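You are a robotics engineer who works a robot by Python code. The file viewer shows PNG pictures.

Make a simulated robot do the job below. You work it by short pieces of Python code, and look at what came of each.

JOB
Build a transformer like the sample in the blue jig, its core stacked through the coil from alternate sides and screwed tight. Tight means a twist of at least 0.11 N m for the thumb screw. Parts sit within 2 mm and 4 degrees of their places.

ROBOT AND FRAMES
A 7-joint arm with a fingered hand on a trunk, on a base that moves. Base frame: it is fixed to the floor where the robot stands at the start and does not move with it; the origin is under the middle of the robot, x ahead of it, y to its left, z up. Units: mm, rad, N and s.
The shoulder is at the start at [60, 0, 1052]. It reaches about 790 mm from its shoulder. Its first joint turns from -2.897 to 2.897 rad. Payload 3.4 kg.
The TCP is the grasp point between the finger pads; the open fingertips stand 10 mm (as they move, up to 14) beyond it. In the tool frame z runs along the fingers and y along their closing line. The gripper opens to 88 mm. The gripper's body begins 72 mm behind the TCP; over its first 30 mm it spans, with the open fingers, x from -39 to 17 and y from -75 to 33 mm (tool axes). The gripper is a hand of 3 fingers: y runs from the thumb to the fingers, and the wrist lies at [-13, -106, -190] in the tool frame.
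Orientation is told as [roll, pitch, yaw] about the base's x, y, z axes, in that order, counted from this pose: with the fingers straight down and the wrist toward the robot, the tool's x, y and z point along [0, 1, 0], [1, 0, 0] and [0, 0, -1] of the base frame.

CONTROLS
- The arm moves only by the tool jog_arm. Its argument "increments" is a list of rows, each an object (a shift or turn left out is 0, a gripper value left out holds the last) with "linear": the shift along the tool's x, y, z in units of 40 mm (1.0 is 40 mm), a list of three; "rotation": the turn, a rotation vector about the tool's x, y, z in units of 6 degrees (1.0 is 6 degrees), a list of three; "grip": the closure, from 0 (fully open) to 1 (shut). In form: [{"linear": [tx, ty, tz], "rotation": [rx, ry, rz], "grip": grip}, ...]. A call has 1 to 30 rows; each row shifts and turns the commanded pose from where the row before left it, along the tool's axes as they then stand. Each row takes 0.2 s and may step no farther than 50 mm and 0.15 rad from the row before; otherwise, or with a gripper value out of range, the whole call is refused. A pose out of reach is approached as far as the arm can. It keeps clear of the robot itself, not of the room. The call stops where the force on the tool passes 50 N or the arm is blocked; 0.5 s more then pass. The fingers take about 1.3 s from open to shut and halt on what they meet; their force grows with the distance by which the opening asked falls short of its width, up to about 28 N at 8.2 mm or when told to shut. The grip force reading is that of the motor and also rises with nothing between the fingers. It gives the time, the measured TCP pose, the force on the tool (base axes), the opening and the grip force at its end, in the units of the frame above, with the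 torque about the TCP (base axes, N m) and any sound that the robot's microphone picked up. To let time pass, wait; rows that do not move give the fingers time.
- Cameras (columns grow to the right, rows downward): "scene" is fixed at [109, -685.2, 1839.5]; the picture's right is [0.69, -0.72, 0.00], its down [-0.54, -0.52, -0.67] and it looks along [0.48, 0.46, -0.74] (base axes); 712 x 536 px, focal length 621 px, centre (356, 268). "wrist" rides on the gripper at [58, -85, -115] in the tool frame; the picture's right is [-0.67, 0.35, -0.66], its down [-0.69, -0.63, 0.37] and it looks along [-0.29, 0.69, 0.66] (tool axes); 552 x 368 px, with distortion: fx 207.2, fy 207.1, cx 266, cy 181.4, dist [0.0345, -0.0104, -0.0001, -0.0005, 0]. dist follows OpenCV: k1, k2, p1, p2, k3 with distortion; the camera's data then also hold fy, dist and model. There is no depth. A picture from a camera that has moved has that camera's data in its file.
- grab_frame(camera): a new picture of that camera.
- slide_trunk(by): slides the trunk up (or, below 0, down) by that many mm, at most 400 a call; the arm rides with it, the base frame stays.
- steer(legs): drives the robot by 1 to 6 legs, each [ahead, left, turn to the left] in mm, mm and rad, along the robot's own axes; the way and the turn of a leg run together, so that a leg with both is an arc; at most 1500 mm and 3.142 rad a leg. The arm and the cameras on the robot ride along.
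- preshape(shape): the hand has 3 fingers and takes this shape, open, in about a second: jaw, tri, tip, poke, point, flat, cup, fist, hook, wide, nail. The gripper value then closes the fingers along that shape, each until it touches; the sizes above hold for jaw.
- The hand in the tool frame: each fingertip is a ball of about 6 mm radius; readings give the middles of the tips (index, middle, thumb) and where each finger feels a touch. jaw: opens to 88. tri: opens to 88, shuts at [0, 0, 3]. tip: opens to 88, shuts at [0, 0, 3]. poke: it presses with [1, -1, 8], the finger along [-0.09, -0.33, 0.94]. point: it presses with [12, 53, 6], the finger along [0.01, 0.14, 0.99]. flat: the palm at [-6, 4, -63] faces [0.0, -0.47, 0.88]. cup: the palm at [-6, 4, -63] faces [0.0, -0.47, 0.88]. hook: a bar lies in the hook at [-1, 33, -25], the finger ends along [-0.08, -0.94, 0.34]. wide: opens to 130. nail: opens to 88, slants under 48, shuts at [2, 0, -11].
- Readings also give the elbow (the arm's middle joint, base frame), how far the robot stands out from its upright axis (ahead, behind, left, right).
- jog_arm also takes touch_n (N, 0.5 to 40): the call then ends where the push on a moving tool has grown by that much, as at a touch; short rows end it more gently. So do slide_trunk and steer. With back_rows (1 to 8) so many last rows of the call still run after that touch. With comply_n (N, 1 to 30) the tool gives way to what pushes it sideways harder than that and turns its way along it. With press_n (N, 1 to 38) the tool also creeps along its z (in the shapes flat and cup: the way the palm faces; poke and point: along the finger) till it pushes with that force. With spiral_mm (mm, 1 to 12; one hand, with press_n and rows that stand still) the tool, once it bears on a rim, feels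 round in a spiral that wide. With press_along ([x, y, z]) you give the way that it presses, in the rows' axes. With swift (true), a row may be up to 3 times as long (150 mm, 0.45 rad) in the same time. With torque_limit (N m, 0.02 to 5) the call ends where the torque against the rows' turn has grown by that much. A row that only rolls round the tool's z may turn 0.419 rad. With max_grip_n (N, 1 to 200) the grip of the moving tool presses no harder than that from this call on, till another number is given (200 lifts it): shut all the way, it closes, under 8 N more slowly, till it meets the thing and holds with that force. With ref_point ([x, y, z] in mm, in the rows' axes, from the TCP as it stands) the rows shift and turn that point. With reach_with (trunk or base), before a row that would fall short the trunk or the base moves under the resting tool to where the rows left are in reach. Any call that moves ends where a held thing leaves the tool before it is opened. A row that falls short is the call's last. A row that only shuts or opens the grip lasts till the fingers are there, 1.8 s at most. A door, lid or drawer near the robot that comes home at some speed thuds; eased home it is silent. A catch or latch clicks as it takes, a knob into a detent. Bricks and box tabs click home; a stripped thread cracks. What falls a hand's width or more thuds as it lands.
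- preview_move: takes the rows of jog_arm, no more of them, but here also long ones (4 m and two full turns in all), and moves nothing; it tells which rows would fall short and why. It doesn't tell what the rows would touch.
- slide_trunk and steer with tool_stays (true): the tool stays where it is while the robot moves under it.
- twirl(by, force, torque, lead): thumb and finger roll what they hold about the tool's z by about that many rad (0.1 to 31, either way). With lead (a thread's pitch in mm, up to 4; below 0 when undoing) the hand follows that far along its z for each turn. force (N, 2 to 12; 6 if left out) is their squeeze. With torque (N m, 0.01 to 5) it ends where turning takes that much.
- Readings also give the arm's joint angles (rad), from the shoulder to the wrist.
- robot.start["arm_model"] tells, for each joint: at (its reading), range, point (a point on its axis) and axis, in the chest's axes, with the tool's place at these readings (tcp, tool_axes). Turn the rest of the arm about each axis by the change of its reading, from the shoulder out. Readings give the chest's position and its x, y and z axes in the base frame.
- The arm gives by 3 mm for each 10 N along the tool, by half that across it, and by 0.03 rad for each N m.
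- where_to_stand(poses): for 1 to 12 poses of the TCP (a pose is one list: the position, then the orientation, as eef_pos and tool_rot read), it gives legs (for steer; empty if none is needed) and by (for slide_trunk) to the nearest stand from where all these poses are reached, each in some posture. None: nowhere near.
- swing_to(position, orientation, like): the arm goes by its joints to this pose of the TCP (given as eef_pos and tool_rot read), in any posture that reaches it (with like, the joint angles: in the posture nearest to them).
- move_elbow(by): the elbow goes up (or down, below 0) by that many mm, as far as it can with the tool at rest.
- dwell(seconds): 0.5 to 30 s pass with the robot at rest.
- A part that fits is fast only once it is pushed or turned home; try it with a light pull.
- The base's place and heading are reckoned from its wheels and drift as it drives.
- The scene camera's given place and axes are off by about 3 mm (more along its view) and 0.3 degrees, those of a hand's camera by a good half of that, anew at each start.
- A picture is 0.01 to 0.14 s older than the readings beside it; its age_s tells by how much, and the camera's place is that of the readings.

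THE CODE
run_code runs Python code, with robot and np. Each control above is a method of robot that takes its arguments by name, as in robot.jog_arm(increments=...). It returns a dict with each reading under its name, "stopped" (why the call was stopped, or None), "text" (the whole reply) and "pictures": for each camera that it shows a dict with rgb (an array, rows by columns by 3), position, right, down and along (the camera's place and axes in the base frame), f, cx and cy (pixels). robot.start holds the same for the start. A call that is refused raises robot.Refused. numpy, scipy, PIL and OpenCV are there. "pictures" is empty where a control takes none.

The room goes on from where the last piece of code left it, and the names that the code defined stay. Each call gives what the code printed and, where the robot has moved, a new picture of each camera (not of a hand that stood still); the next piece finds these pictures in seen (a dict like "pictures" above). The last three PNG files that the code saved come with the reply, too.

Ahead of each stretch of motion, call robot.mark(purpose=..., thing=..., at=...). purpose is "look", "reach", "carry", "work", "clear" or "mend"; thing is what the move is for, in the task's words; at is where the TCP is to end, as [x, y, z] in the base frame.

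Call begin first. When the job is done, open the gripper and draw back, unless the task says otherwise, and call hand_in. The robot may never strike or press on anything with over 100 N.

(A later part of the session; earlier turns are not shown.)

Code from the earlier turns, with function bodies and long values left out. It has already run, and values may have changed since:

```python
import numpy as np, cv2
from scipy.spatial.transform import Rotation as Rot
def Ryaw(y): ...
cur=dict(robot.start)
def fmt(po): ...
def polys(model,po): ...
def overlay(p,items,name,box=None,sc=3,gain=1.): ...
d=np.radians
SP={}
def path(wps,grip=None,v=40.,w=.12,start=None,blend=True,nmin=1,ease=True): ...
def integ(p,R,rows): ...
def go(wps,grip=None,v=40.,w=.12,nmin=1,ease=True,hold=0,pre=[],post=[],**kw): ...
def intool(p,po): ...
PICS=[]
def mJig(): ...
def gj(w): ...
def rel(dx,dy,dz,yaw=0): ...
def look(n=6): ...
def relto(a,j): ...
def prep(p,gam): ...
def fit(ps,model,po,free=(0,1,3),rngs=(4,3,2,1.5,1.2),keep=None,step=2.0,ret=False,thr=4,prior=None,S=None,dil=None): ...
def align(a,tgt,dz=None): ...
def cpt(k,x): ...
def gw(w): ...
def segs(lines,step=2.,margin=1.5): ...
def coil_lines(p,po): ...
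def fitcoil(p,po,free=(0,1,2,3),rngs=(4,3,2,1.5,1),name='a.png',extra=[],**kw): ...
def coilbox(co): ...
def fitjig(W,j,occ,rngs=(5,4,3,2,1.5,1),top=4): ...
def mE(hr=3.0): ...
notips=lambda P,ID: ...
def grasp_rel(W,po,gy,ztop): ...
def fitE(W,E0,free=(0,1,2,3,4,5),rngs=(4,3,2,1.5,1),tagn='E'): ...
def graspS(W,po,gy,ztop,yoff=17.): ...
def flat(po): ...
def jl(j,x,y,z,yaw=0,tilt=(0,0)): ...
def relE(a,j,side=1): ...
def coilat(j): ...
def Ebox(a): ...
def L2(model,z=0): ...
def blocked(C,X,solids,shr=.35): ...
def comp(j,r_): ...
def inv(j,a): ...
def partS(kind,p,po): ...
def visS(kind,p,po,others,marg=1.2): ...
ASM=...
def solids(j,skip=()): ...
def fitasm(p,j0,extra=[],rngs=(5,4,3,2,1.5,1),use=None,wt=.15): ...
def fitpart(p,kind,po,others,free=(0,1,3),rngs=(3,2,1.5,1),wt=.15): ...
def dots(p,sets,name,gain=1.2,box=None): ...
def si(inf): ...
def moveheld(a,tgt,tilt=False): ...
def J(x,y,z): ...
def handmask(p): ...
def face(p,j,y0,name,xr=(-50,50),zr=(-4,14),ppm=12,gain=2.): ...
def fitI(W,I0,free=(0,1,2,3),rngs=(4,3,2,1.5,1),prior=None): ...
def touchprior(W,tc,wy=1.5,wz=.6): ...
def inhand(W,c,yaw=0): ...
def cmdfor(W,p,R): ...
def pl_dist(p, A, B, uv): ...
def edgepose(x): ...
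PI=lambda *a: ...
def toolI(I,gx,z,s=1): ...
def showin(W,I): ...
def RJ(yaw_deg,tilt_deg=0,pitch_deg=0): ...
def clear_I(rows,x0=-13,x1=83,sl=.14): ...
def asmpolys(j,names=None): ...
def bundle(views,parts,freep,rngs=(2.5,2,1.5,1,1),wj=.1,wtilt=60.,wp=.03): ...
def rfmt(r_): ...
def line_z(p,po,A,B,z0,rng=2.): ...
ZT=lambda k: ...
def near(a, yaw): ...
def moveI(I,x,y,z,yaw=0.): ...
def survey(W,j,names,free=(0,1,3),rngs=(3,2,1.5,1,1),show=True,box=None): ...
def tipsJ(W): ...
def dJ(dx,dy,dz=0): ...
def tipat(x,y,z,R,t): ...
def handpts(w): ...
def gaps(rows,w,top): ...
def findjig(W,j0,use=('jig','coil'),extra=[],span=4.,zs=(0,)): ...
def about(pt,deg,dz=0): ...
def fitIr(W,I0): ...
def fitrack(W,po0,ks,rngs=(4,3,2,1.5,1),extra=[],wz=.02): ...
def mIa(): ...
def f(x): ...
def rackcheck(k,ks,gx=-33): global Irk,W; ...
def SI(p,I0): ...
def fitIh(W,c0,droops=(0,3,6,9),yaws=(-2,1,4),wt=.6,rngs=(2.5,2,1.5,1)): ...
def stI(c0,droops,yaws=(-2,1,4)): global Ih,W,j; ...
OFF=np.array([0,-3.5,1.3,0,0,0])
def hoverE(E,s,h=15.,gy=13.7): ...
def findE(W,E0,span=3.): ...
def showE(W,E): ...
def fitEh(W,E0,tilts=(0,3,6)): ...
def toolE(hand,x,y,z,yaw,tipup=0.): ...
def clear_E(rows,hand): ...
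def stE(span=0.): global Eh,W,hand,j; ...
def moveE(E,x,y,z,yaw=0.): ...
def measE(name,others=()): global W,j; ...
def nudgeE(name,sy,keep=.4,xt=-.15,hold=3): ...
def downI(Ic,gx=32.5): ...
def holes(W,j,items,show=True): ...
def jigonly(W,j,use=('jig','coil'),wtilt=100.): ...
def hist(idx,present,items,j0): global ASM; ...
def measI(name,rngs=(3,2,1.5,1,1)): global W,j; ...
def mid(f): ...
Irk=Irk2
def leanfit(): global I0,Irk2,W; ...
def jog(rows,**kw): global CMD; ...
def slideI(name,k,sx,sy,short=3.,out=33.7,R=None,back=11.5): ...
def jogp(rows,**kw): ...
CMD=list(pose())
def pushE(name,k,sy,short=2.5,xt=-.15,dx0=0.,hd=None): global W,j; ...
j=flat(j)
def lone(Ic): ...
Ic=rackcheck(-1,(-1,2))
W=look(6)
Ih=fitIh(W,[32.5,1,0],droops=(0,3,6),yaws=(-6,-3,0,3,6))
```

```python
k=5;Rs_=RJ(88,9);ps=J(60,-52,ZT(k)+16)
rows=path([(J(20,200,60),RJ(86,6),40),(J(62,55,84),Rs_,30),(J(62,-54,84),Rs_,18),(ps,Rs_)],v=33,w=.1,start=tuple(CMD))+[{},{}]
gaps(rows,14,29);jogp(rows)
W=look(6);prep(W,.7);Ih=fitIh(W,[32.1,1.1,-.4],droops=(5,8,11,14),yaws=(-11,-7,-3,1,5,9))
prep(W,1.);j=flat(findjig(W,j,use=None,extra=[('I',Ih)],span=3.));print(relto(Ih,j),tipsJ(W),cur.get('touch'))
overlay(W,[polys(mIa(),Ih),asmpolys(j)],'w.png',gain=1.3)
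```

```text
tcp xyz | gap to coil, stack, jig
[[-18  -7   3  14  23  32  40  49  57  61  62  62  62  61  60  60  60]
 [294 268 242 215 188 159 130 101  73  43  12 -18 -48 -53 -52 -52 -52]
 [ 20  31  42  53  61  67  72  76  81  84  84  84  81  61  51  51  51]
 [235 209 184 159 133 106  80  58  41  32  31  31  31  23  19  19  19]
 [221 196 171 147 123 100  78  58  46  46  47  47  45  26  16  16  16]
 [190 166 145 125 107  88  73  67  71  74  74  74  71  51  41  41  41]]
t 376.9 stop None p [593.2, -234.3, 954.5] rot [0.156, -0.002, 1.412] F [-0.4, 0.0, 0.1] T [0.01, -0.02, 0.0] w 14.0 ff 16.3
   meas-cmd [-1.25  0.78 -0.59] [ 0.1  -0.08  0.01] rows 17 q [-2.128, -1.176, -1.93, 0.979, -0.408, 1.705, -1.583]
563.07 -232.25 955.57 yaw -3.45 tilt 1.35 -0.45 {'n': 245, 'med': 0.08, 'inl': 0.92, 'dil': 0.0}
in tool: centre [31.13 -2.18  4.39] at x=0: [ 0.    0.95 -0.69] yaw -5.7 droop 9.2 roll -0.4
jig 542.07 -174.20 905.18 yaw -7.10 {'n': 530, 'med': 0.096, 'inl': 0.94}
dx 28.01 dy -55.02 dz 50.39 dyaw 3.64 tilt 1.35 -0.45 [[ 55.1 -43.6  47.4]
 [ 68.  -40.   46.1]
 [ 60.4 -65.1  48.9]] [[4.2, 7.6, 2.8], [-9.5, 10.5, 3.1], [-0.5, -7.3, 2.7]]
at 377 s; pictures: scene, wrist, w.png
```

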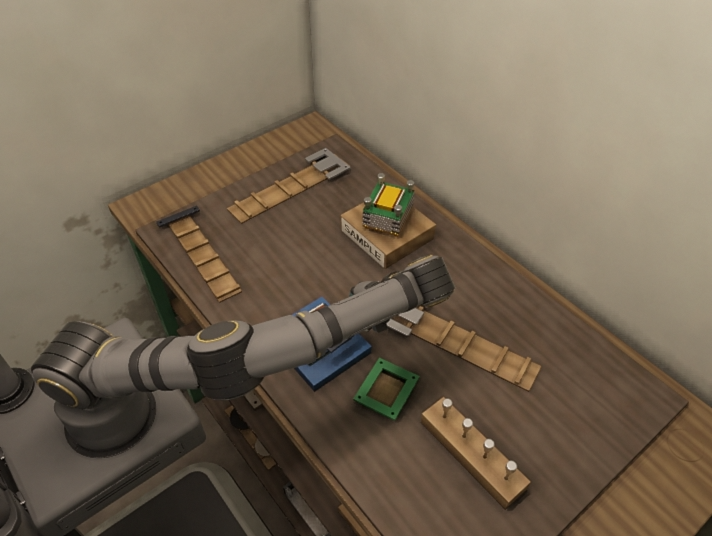

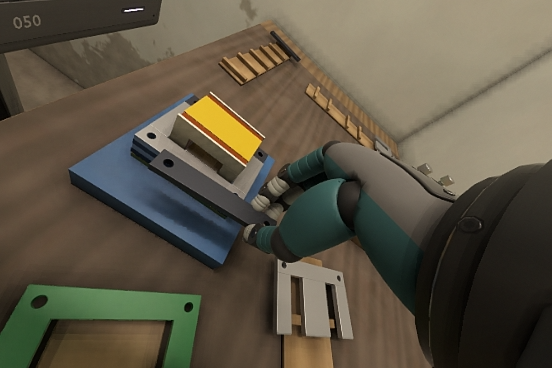

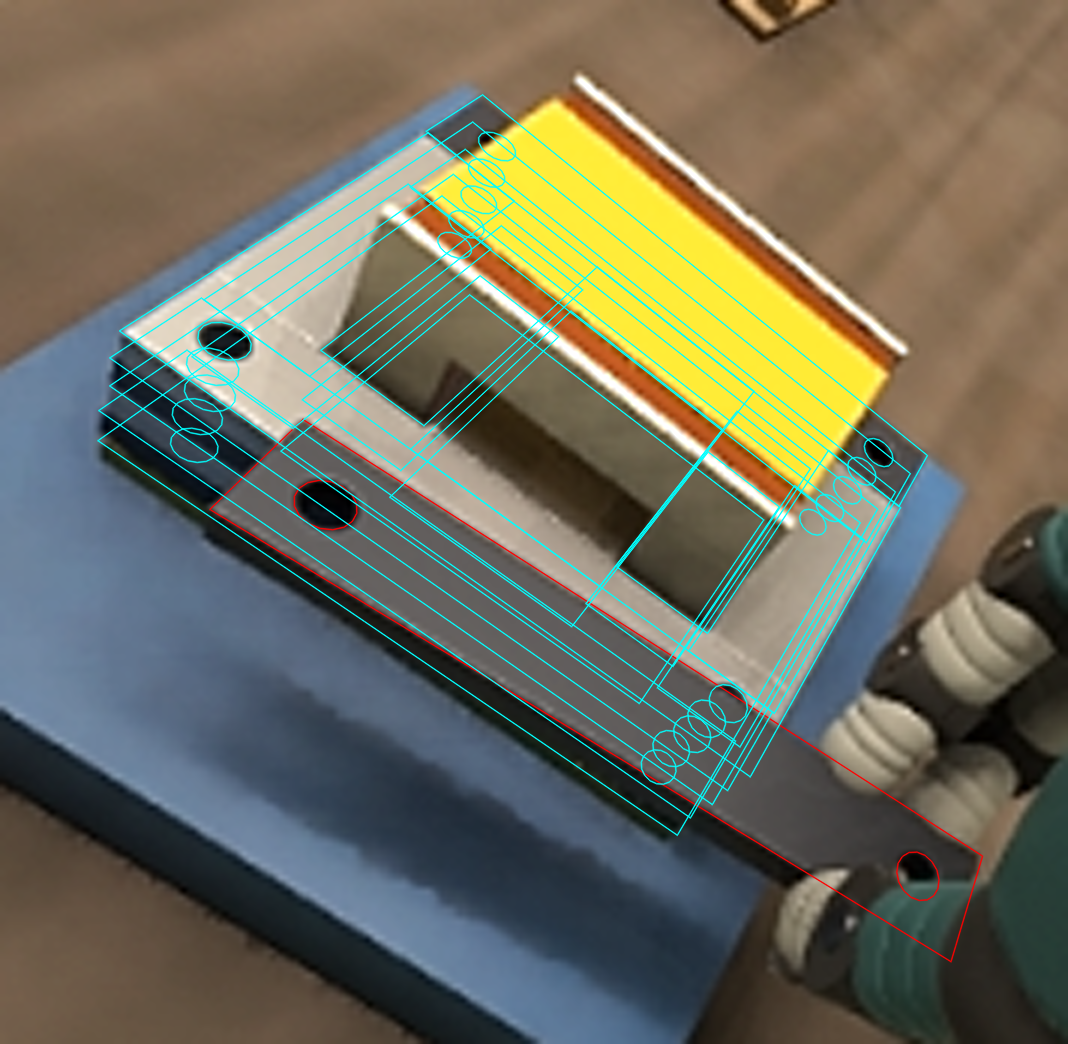

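```python
def moveI2(I,x,y,z,yaw): return moveI(I,x,y,z,d(yaw))
rows=path([(*moveI2(Ih,28,-37,ZT(k)+8,-.5),6),moveI2(Ih,27.7,-33.6,ZT(k)+2.5,-.5)],v=9,w=.05,start=tuple(CMD))+[{},{}]
jogp(rows)
stI([31.8,1,-.6],droops=(8,10,12,14),yaws=(-10,-6,-2,2))
```

```text
t 378.5 stop None p [594.8, -216.2, 941.1] rot [0.163, 0.022, 1.343] F [0.4, -0.6, -1.2] T [0.0, 0.02, 0.02] w 14.2 ff 17.9
   meas-cmd [-1.7  -0.13 -0.72] [0.16 0.07 0.2 ] rows 7 q [-2.084, -1.15, -1.929, 1.124, -0.405, 1.574, -1.491]
565.47 -210.70 944.39 yaw -8.20 tilt -0.23 2.84 {'n': 234, 'med': 0.07, 'inl': 0.93, 'dil': 0.0}
in tool: centre [31.44 -1.78  2.6 ] at x=0: [ 0.    0.88 -1.06] yaw -4.8 droop 6.6 roll 0.1
jig 541.63 -174.37 904.93 yaw -7.07 {'n': 543, 'med': 0.135, 'inl': 0.92}
dx 28.13 dy -33.12 dz 39.45 dyaw -1.13 tilt -0.23 2.84 index [ 55.7 -22.7  34.5] [[5.2, 7.9, 3.4], [-8.6, 10.2, 3.4], [0.0, -7.2, 1.8]]
at 378 s; pictures: scene, wrist, w.png
```

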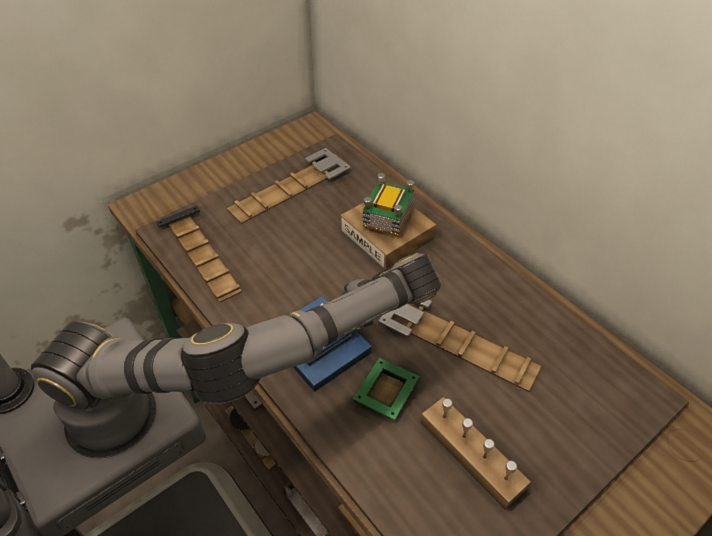

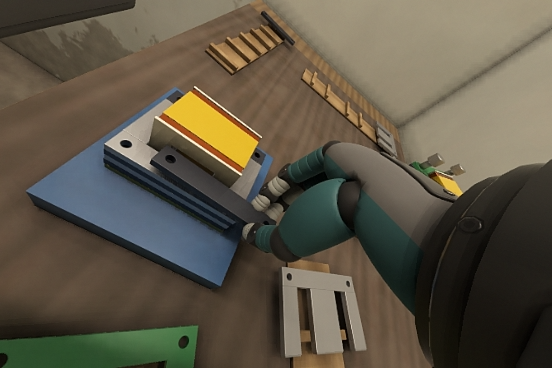

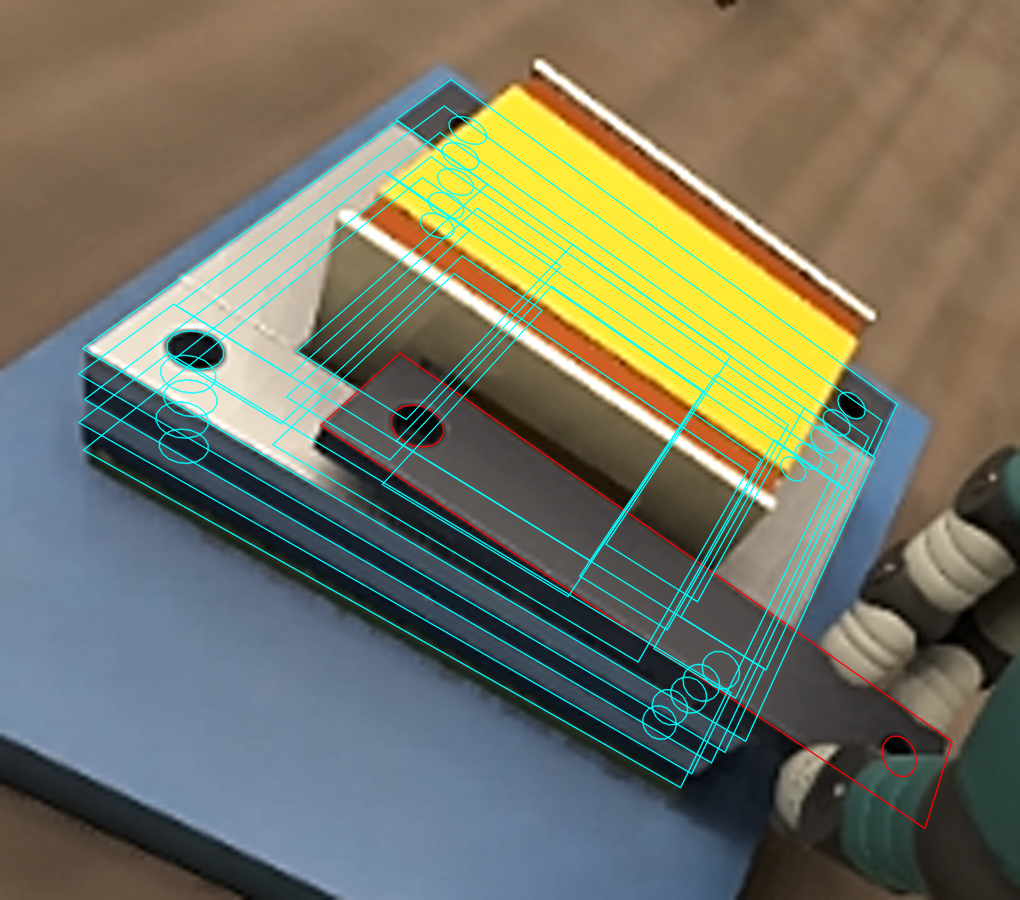

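```python
go([moveI2(Ih,28,-33.1,ZT(k)+.8,-.8)],v=2,w=.02,ease=False,hold=2)
stI([31.6,.9,-.9],droops=(5,7,9,11),yaws=(-8,-5,-2))
```

```text
t 379.5 stop None p [595.7, -216.2, 939.2] rot [0.113, 0.007, 1.345] F [0.2, -0.1, 0.0] T [0.0, -0.02, 0.04] w 14.2 ff 18.1
   meas-cmd [-0.79 -0.35 -0.29] [ 0.11 -0.07  0.04] rows 5 q [-2.035, -1.145, -1.904, 1.189, -0.403, 1.517, -1.517]
565.29 -210.28 940.38 yaw -8.08 tilt 0.56 0.08 {'n': 241, 'med': 0.06, 'inl': 1.0, 'dil': 0.0}
in tool: centre [31.55 -1.57  2.64] at x=0: [ 0.    1.14 -0.82] yaw -4.9 droop 6.2 roll -0.4
jig 541.72 -174.50 904.69 yaw -7.12 {'n': 508, 'med': 0.122, 'inl': 0.92}
dx 27.83 dy -32.58 dz 35.69 dyaw -0.96 tilt 0.56 0.08 index [ 55.7 -22.3  32.3] [[5.0, 8.2, 2.8], [-8.9, 10.7, 2.8], [-0.2, -6.4, 1.7]]
at 380 s; pictures: scene, wrist, w.png
```

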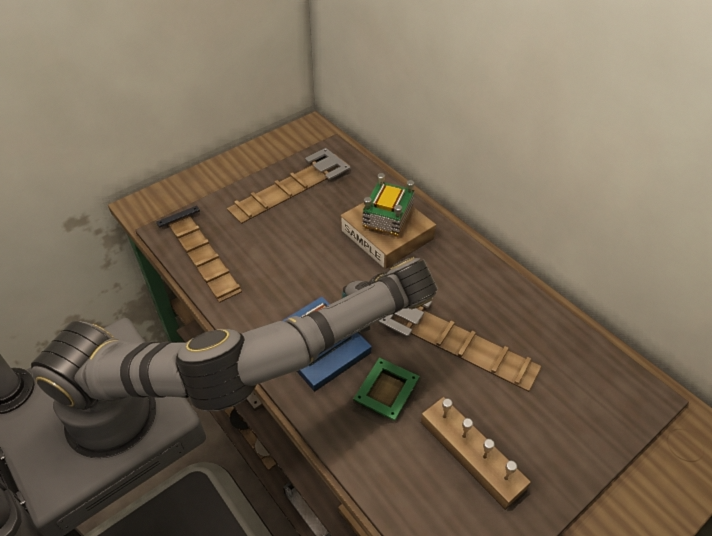

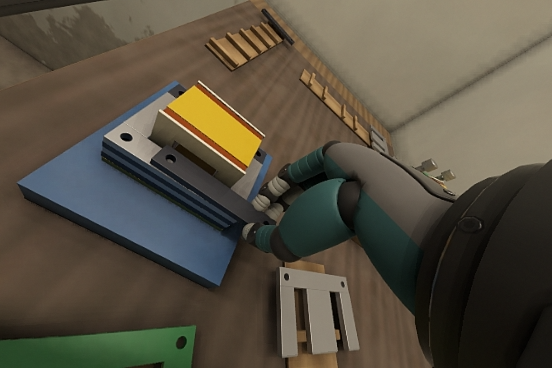

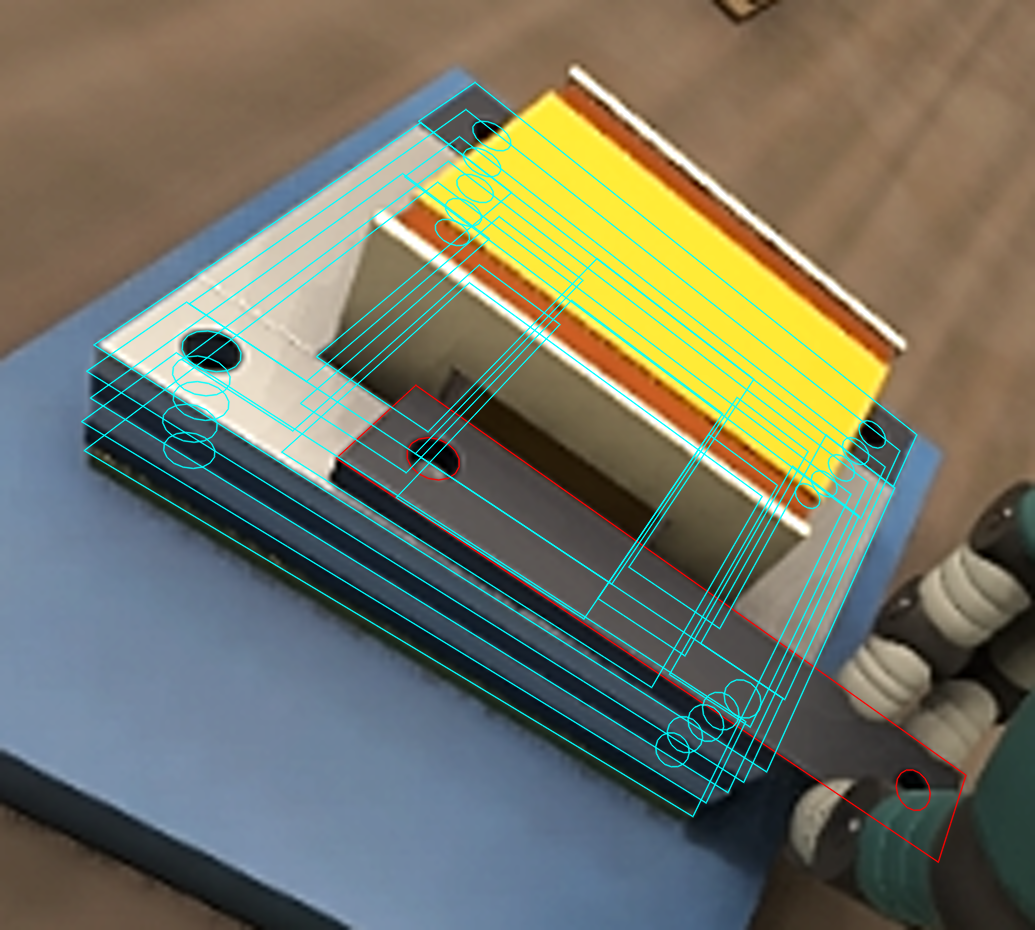

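```python
go([(dJ(0,0,-.7),CMD[1])],v=2,ease=False,post=[{'grip':gj(23)},{},{}])
ASM['I5']=(ASM['I3'][0],np.array([27.8,-32.6,ZT(5),d(-1),0,0]))
measI('I5')
```

```text
t 381.2 stop None p [595.6, -214.6, 938.0] rot [0.113, 0.007, 1.344] F [0.7, 0.2, 0.4] T [-0.01, 0.03, 0.01] w 25.4 ff 0.0
   meas-cmd [-0.89  1.25 -0.79] [ 0.11 -0.07 -0.02] rows 4 q [-2.033, -1.147, -1.904, 1.19, -0.405, 1.513, -1.517]
jig 541.76 -174.52 905.03 yaw -7.03 tilt -0.08 0.06
  I5 dx 27.70 dy -32.24 dz 34.80 dyaw -0.92 (100, 0.1)
  I5- x -12.48 y -31.50 r 3.10 n 16 | per mm of z: 0.15 -0.68
  I5+ x 67.34 y -32.02 r 2.30 n 10 | per mm of z: -0.51 -0.67
index [ 56.08 -17.2   31.2 ] None
by holes dx 27.43 dy -31.76 dz 34.80 dyaw -0.38
at 381 s; pictures: scene, wrist, w.png
```

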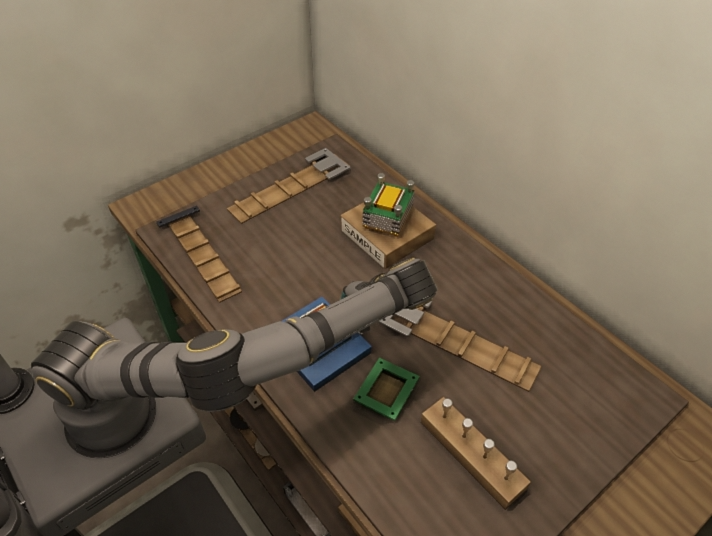

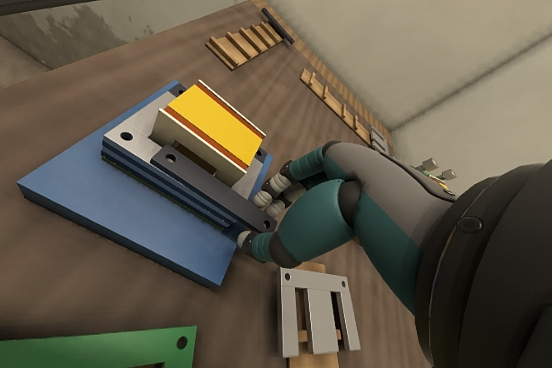

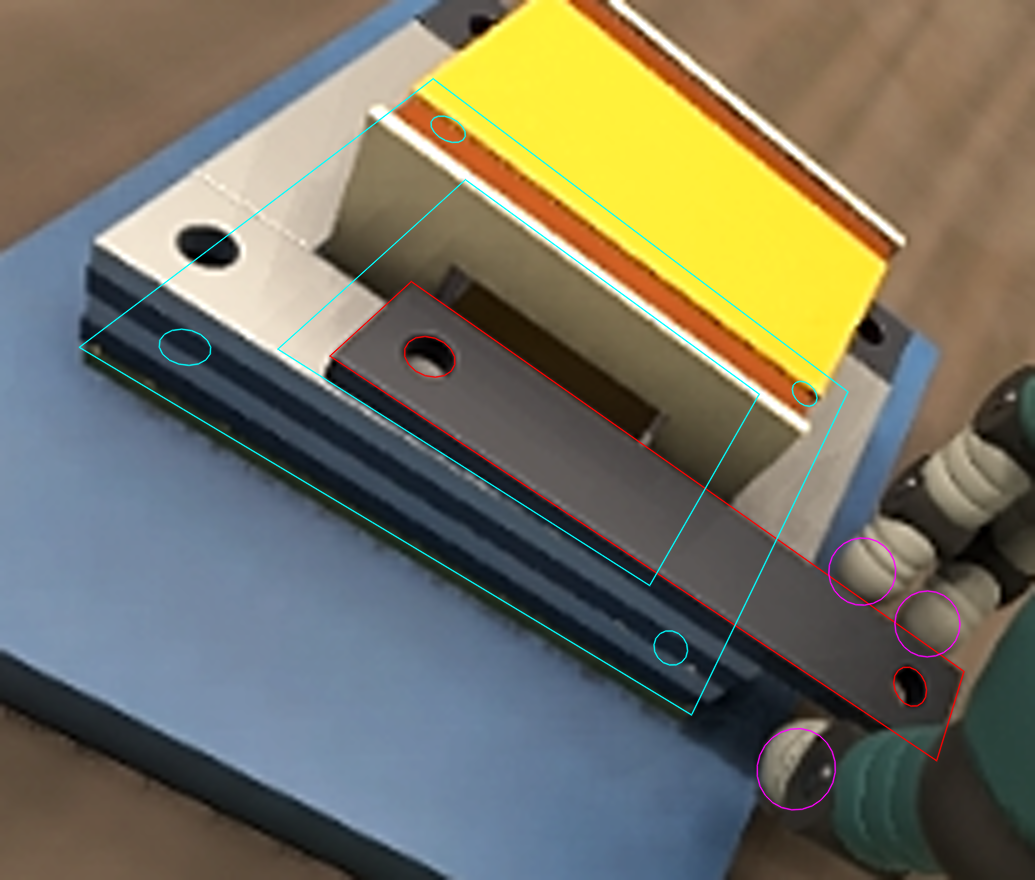

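```python
ASM['I5'][1][[0,1,3]]=[27.6,-32.2,d(-.92)]
print(cur['fingertips']);tIx=np.array([4.75,17.7,3.])
slideI('I5',5,1,-1,out=34.0)
```

```text
[[5.6, 16.4, 3.2], [-8.8, 17.6, 2.7], [0.5, -17.7, 2.4]]
t 384.4 stop None p [592.7, -231.8, 938.9] rot [0.113, 0.007, 1.344] F [-0.4, 0.0, -0.8] T [-0.02, 0.0, -0.02] w 25.7 ff 0.1
   meas-cmd [-1.02  0.52  0.5 ] [ 0.11 -0.07 -0.02] rows 16 q [-2.033, -1.168, -1.901, 1.134, -0.424, 1.557, -1.541]
jig 541.52 -175.03 904.06 yaw -7.10 tilt -0.07 0.05
  I5 dx 2.72 dy -32.17 dz 34.80 dyaw -0.55 (126, 0.09)
  I5- x -37.36 y -31.63 r 3.06 n 16 | per mm of z: 0.35 -0.81
  I5+ x 42.67 y -32.29 r 2.93 n 16 | per mm of z: -0.31 -0.80
index [ 55.69 -32.29  31.76] None
by holes dx 2.66 dy -31.96 dz 34.80 dyaw -0.47
at 384 s; pictures: scene, wrist, w.png
```

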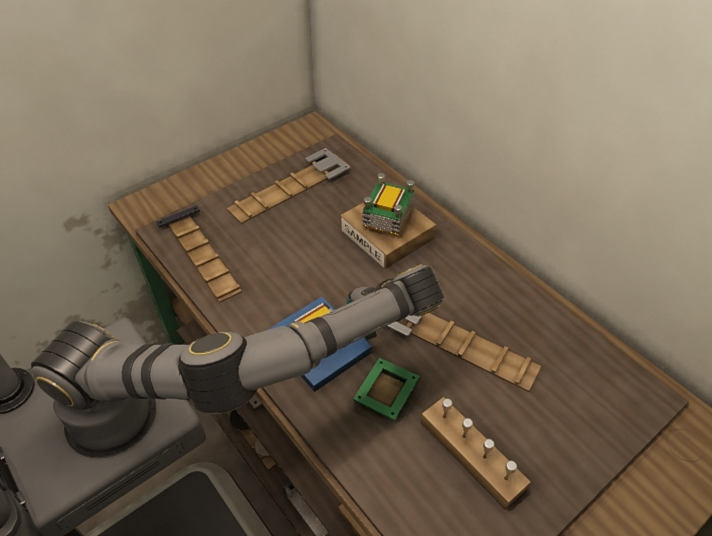

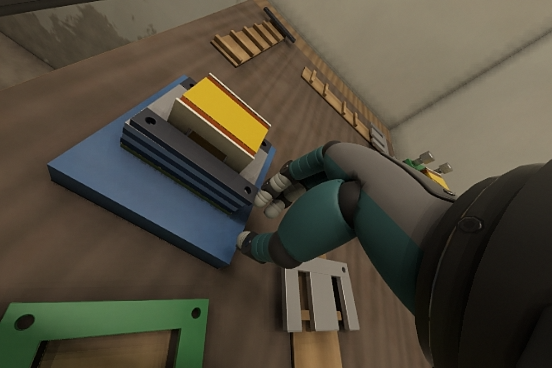

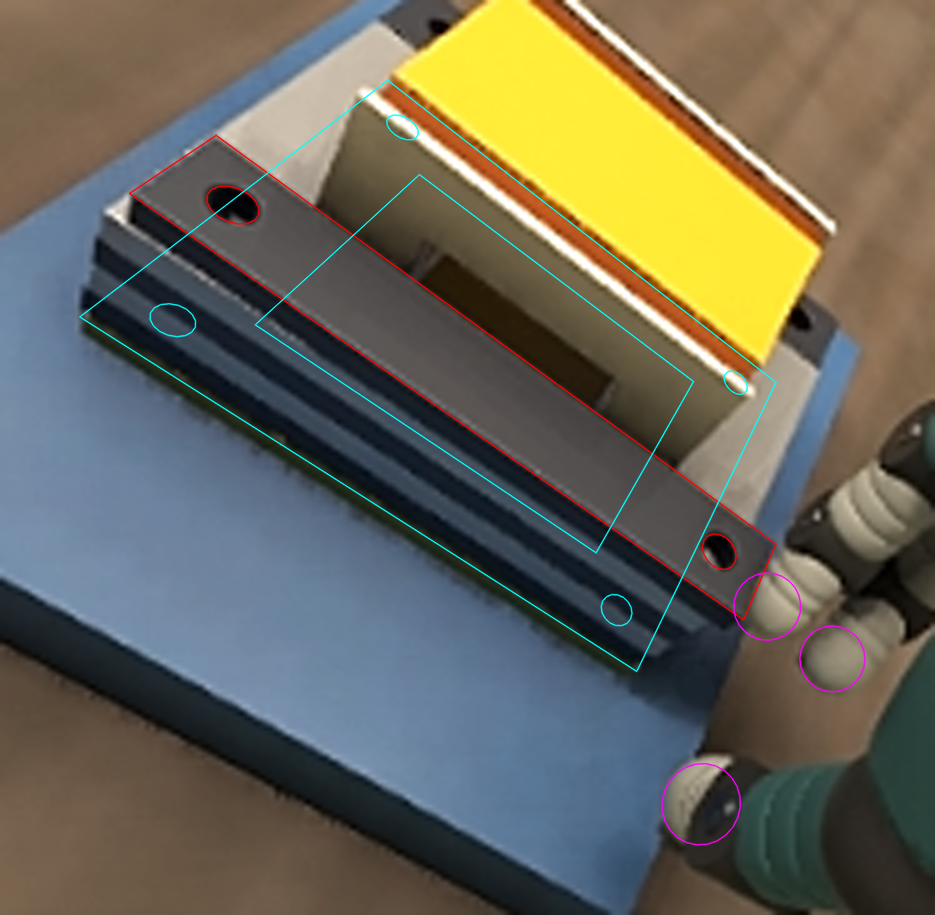

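```python
go([(dJ(-3.0,.1),CMD[1])],v=1.6,ease=False,hold=3)
ASM['I5'][1][0]=-.35
measI('I5')
```

```text
t 385.5 stop None p [590.7, -230.7, 938.4] rot [0.113, 0.007, 1.344] F [0.0, -0.5, -0.1] T [-0.01, 0.04, 0.0] w 25.7 ff 0.2
   meas-cmd [-0.05  1.15  0.  ] [ 0.11 -0.07 -0.02] rows 5 q [-2.021, -1.164, -1.899, 1.154, -0.422, 1.55, -1.539]
jig 541.06 -175.38 904.47 yaw -7.07 tilt -0.07 0.09
  I5 dx 0.18 dy -32.00 dz 34.80 dyaw -0.41 (119, 0.1)
  I5- x -39.88 y -31.53 r 3.06 n 16 | per mm of z: 0.35 -0.81
  I5+ x 40.16 y -32.26 r 2.99 n 16 | per mm of z: -0.31 -0.80
index [ 53.06 -31.81  31.34] None
by holes dx 0.14 dy -31.90 dz 34.80 dyaw -0.52
at 386 s; pictures: scene, wrist, w.png
```

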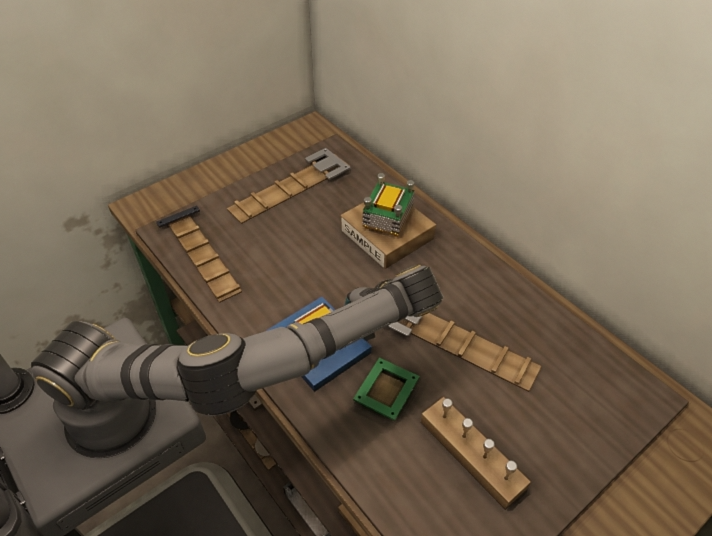

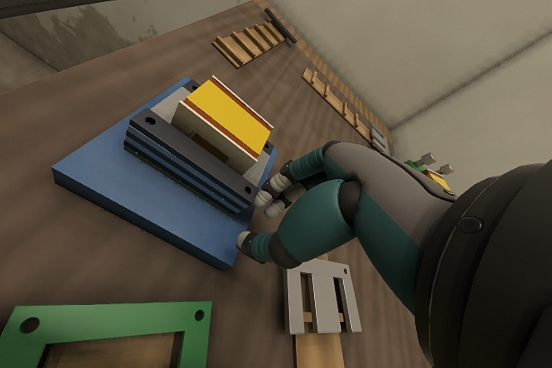

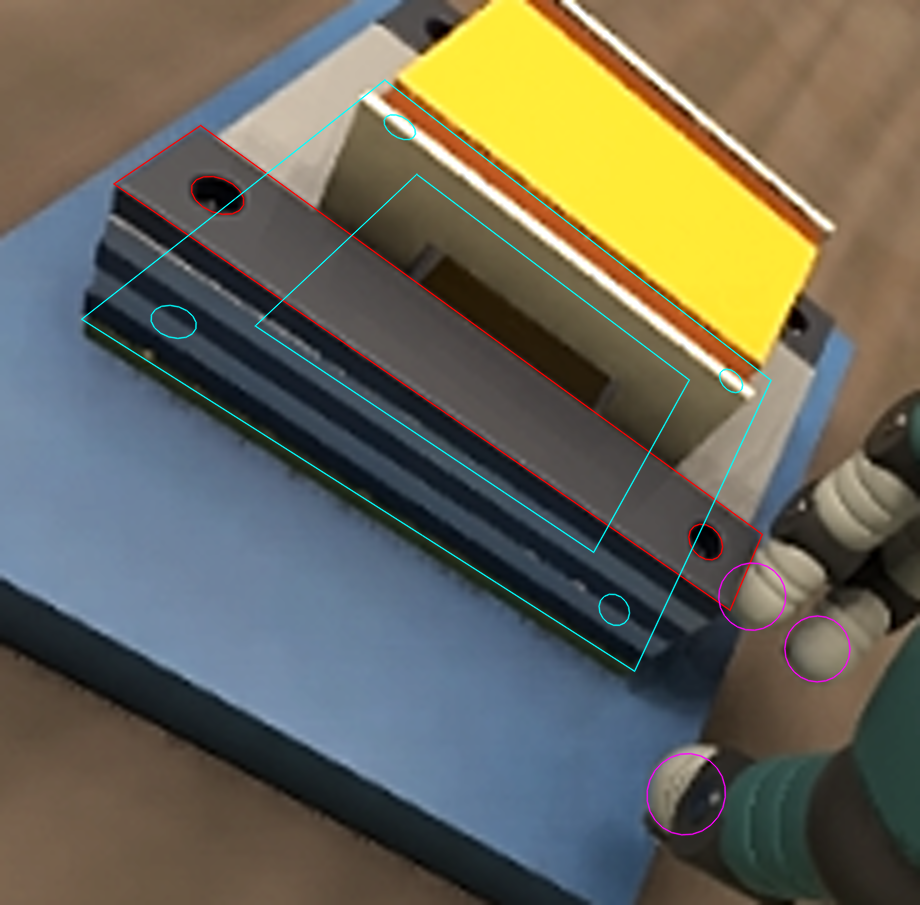

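```python
go([(dJ(-.55,0),CMD[1])],v=1.6,ease=False,hold=3)
ASM['I5'][1][0]=-.4
measI('I5')
```

```text
t 386.4 stop None p [590.8, -230.8, 938.4] rot [0.113, 0.007, 1.344] F [0.7, -0.5, 0.0] T [0.01, 0.0, 0.0] w 25.7 ff 0.0
   meas-cmd [0.59 0.99 0.  ] [ 0.11 -0.07 -0.02] rows 4 q [-2.021, -1.164, -1.899, 1.152, -0.422, 1.55, -1.539]
jig 540.49 -175.25 904.50 yaw -7.06 tilt -0.07 0.09
  I5 dx 0.16 dy -32.00 dz 34.80 dyaw -0.40 (119, 0.1)
  I5- x -39.88 y -31.61 r 3.08 n 16 | per mm of z: 0.35 -0.81
  I5+ x 40.10 y -32.15 r 2.95 n 16 | per mm of z: -0.31 -0.80
index [ 53.08 -31.89  31.31] None
by holes dx 0.11 dy -31.88 dz 34.80 dyaw -0.39
at 386 s; pictures: scene, wrist, w.png
```

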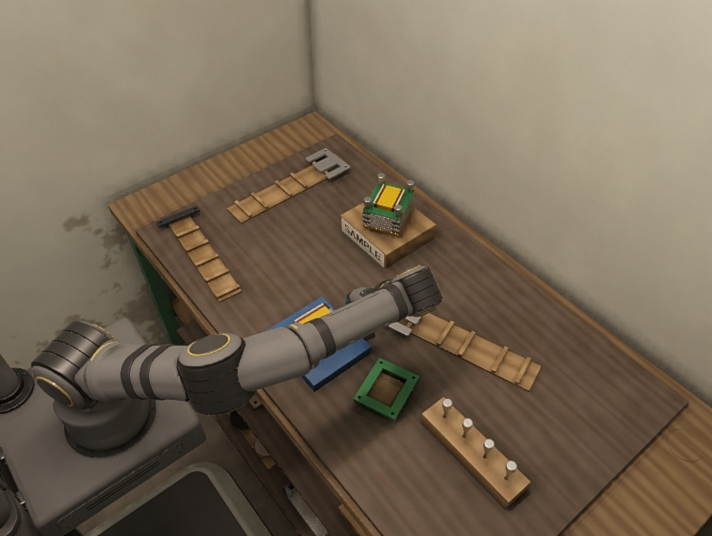

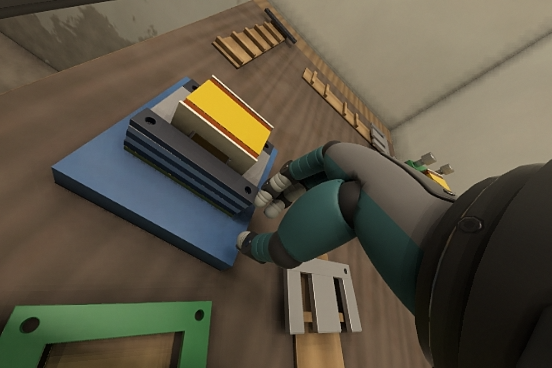

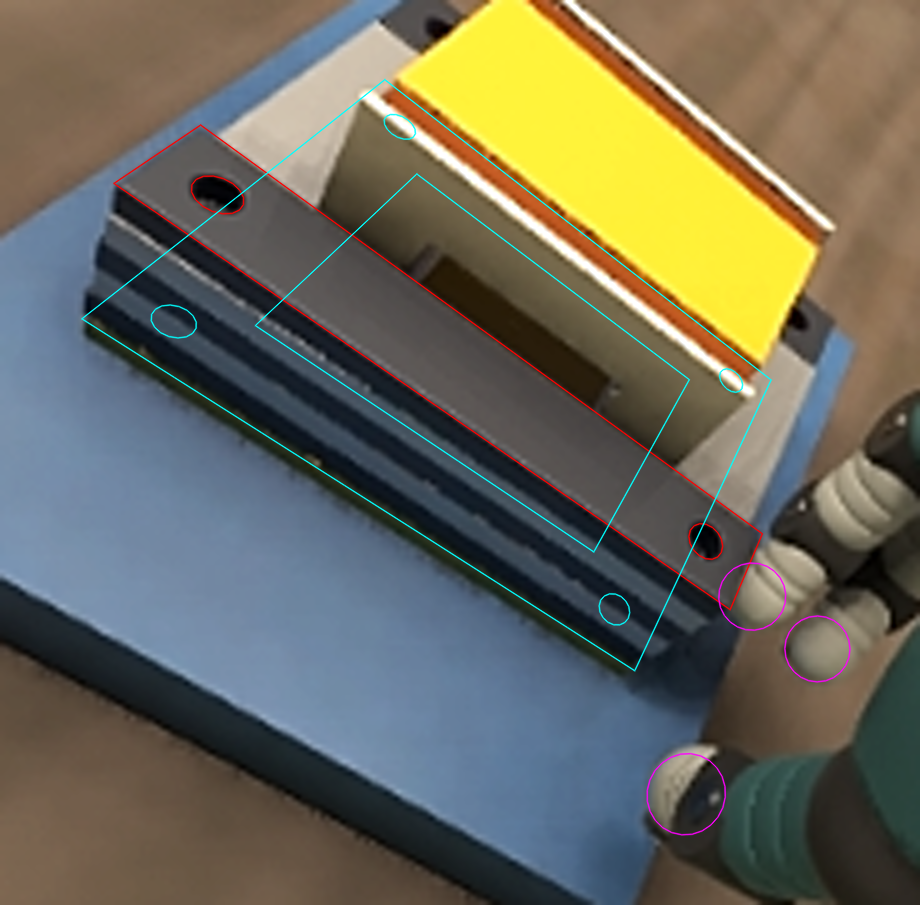

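```python
tIx=np.array([4.75,16.7,3.])
E=SP['ER1']+OFF;p,R=hoverE(E,1,17)
robot.mark(purpose='reach',thing='E lamination',at=[float(a) for a in p-[0,0,15]])
pre=path([(dJ(5,0,0),CMD[1])],v=6,start=tuple(CMD));st=integ(CMD[0],CMD[1],pre)[-1]
rows=pre+path([(dJ(35,-3,5),RJ(80,4),15),(p+[-15,0,16],Ryaw(d(20)),15),(p,R)],grip=(gj(66),3),v=30,w=.14,start=st)+[{},{}]
gaps(rows,66,35);jogp(rows)
W=look(6);prep(W,1.);E=findE(W,E)
overlay(W,[polys(mE(),E)],'w.png',gain=1.2)
```

```text
tcp xyz | gap to coil, stack, jig
[[ 61  77  99 111 122 134 146 157 169 179 184 184 184]
 [-50 -52 -52 -51 -49 -48 -46 -45 -43 -42 -42 -42 -42]
 [ 34  37  38  37  35  34  33  31  27  19  14  14  14]
 [ 22  39  67  78  84  87  90  95 101 107 110 110 110]
 [  7  24  51  60  62  65  69  74  80  86  90  90  90]
 [ 26  31  37  40  43  47  52  59  66  72  75  75  75]]
t 389.2 stop None p [716.3, -238.3, 917.2] rot [0.003, -0.003, 0.213] F [-0.3, 0.6, 0.3] T [0.01, -0.01, 0.0] w 63.5 ff 0.1
   meas-cmd [-1.78  0.86 -1.1 ] [ 0.2  -0.13  0.19] rows 13 q [-2.169, -0.951, -2.194, 1.337, -0.443, 0.641, -0.525]
E 705.92 -255.53 900.56 yaw 11.93 {'n': 213, 'med': 0.09, 'inl': 0.97} grip point in tool [  0.21 -15.34  17.69]
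at 389 s; pictures: scene, wrist, w.png
```

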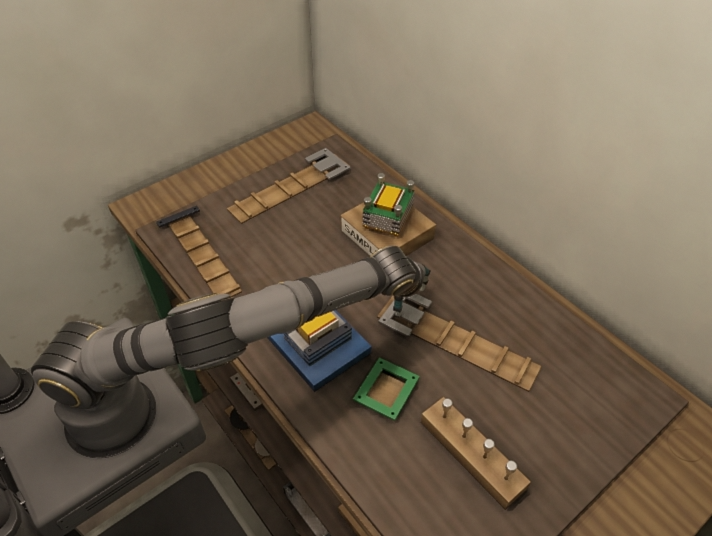

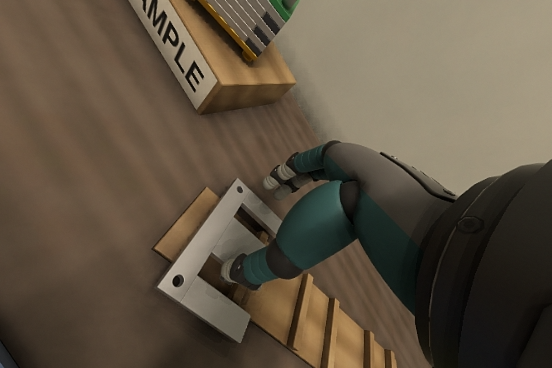

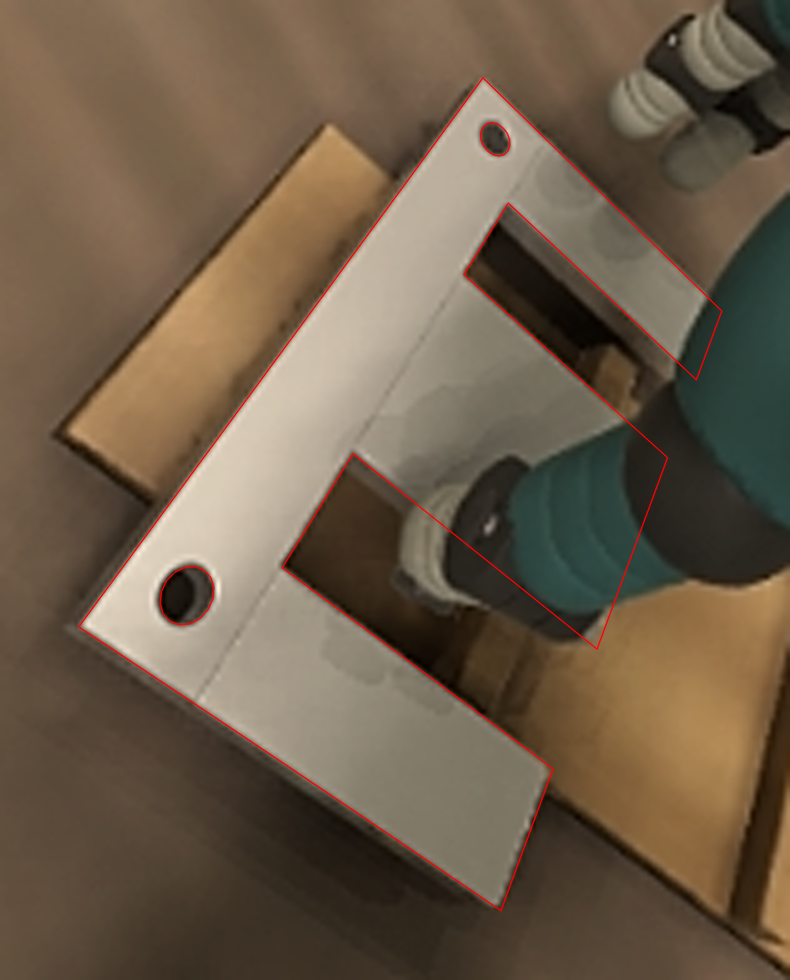

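```python
print(cur['fingertips'])
p,R=graspS(W,E,13.7,-1.5,yoff=16.4)
go([(p+[0,0,12],R,3),(p,R)],v=5,touch_n=4,hold=2)
W=look(6);prep(W,1.);E=findE(W,E,span=1.5);print(cur['fingertips'],cur.get('touch'))
overlay(W,[polys(mE(),E)],'w.png',gain=1.2)
```

```text
[[5.2, 39.2, 2.5], [-9.0, 39.0, 3.5], [-0.1, -38.6, 1.8]]
t 391.2 stop None p [718.0, -238.6, 899.3] rot [0.003, -0.004, 0.203] F [-0.9, 0.9, -0.8] T [-0.01, 0.01, -0.01] w 68.2 ff 0.0
   meas-cmd [-1.07  0.14  0.19] [ 0.21 -0.19 -0.15] rows 8 q [-2.183, -0.979, -2.218, 1.346, -0.463, 0.599, -0.515]
E 705.23 -255.39 900.54 yaw 11.85 {'n': 180, 'med': 0.085, 'inl': 0.94} grip point in tool [  0.18 -16.96  -1.49]
[[5.2, 39.2, 2.5], [-9.0, 39.0, 3.5], [0.4, -40.7, 2.6]] None
at 391 s; pictures: scene, wrist, w.png
```

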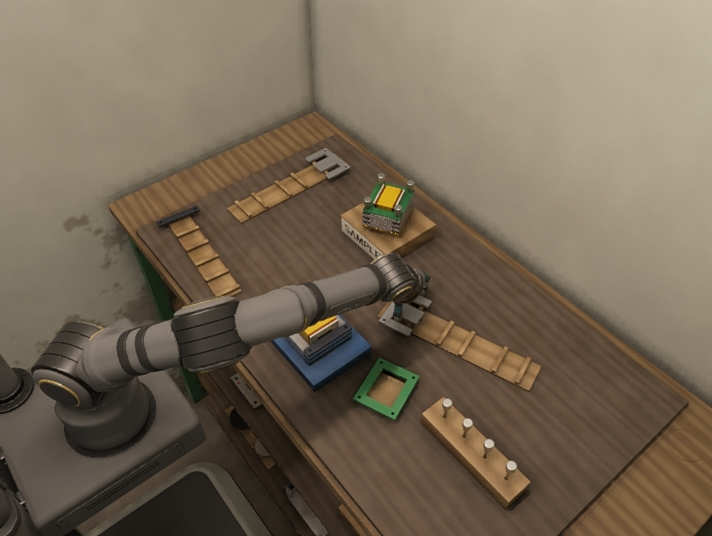

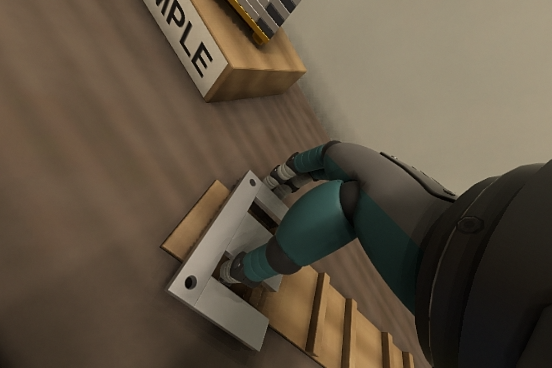

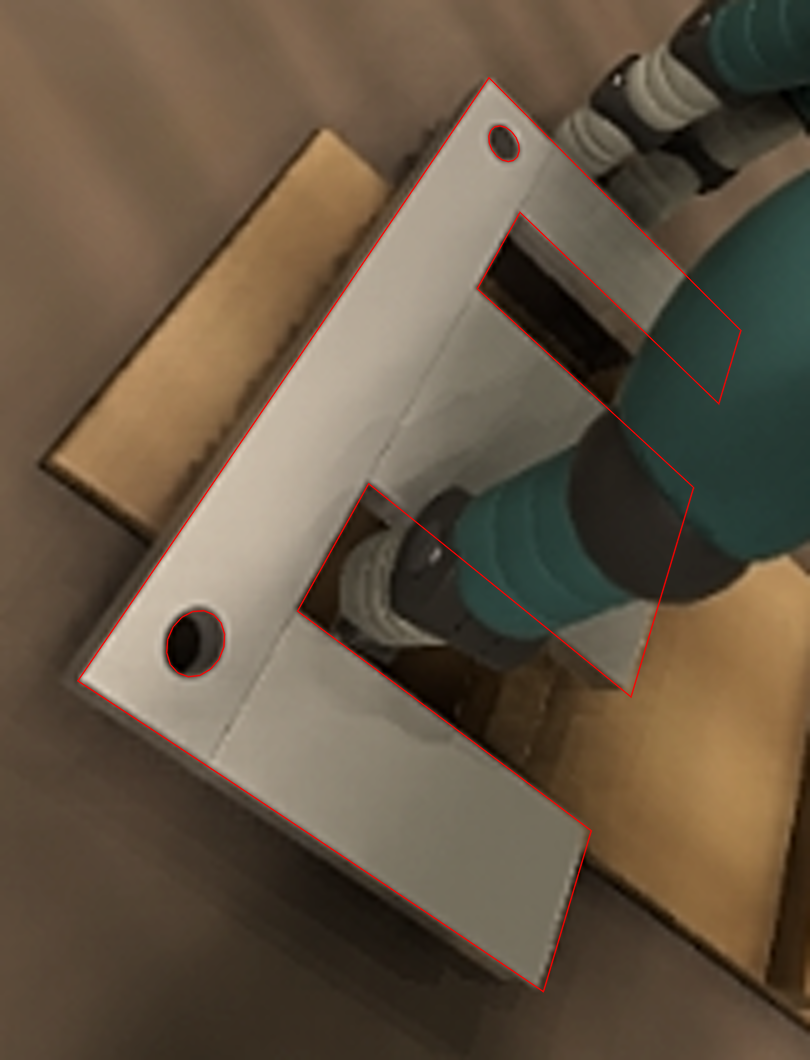

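```python
jog([{'grip':gj(62)},{'grip':gj(54)},{}])
robot.mark(purpose='carry',thing='E lamination',at=[float(a) for a in J(16,36,ZT(5)+5)])
go([(CMD[0]+[0,0,18],CMD[1])],v=7,hold=0)
W=look(6);prep(W,1.);Eh=fitEh(W,E+[0,0,18,0,0,0]);hand=intool(W,Eh);print(cur.get('touch'))
k=5;z=ZT(k)+6.5
rows=path([(*toolE(hand,128,0,z+2,8),30),(*toolE(hand,98,78,z+3,0),35),(*toolE(hand,15,76,z+2,0,1),12),toolE(hand,0,61,z,0,1.5)],v=30,start=tuple(CMD))+[{},{}]
clear_E(rows,hand);gaps(rows,59,35);print(robot.preview_move(increments=rows)['text'][:300])
```

```text
t 392.8 stop None p [718.1, -238.4, 899.1] rot [0.003, -0.004, 0.203] F [-0.2, -0.5, 0.2] T [0.01, -0.02, 0.02] w 59.0 ff 19.6
   meas-cmd [-0.97  0.34 -0.01] [ 0.21 -0.19 -0.15] rows 3 q [-2.183, -0.979, -2.218, 1.346, -0.463, 0.597, -0.515]
t 394.3 stop None p [717.7, -238.1, 915.4] rot [0.003, -0.004, 0.203] F [-0.3, 1.3, -1.9] T [0.01, -0.01, -0.01] w 59.9 ff 20.9
   meas-cmd [-1.37  0.64 -1.71] [ 0.21 -0.19 -0.15] rows 5 q [-2.176, -0.953, -2.197, 1.337, -0.454, 0.632, -0.51]
E 705.70 -255.57 918.24 yaw 11.95 tilt 1.17 0.56 {'n': 183, 'med': 0.075, 'inl': 0.95}
grip point [ -0.07 -16.56  -1.49] tips down 1.0  thumb side down -0.5  yaw -0.3
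[[5.2, 31.1, 3.5], [-8.9, 31.1, 2.9], [0.0, -32.8, 2.8]]
[[176 160 145 133 122 100  71  42  24  17  17  17]
 [-29  -8  16  42  69  88  91  90  82  75  75  75]
 [ 19  30  39  42  43  43  42  42  41  40  40  40]
 [ 76  61  47  39  29  27  29  29  21  13  13  13]
 [ 13  25  34  38  38  38  38  37  36  35  35  35]]
tcp xyz | gap to coil, stack, jig
[[176 160 145 133 122 100  71  42  24  17  17  17]
 [-29  -8  16  42  69  88  91  90  82  75  75  75]
 [ 19  30  39  42  43  43  42  42  41  40  40  40]
 [101  83  67  57  60  63  59  58  50  41  41  41]
 [ 83  67  53  41  40  43  44  43  29  20  20  20]
 [ 71  58  49  43  37  34  35  35  31  30  30  30]]
every row is in reach
fingertips at the last pose, as now bent (base frame): [[600.0, -102.0, 941.0], [598.0, -116.0, 941.0], [529.0, -98.0, 940.0]]
at 394 s; pictures: scene, wrist
```

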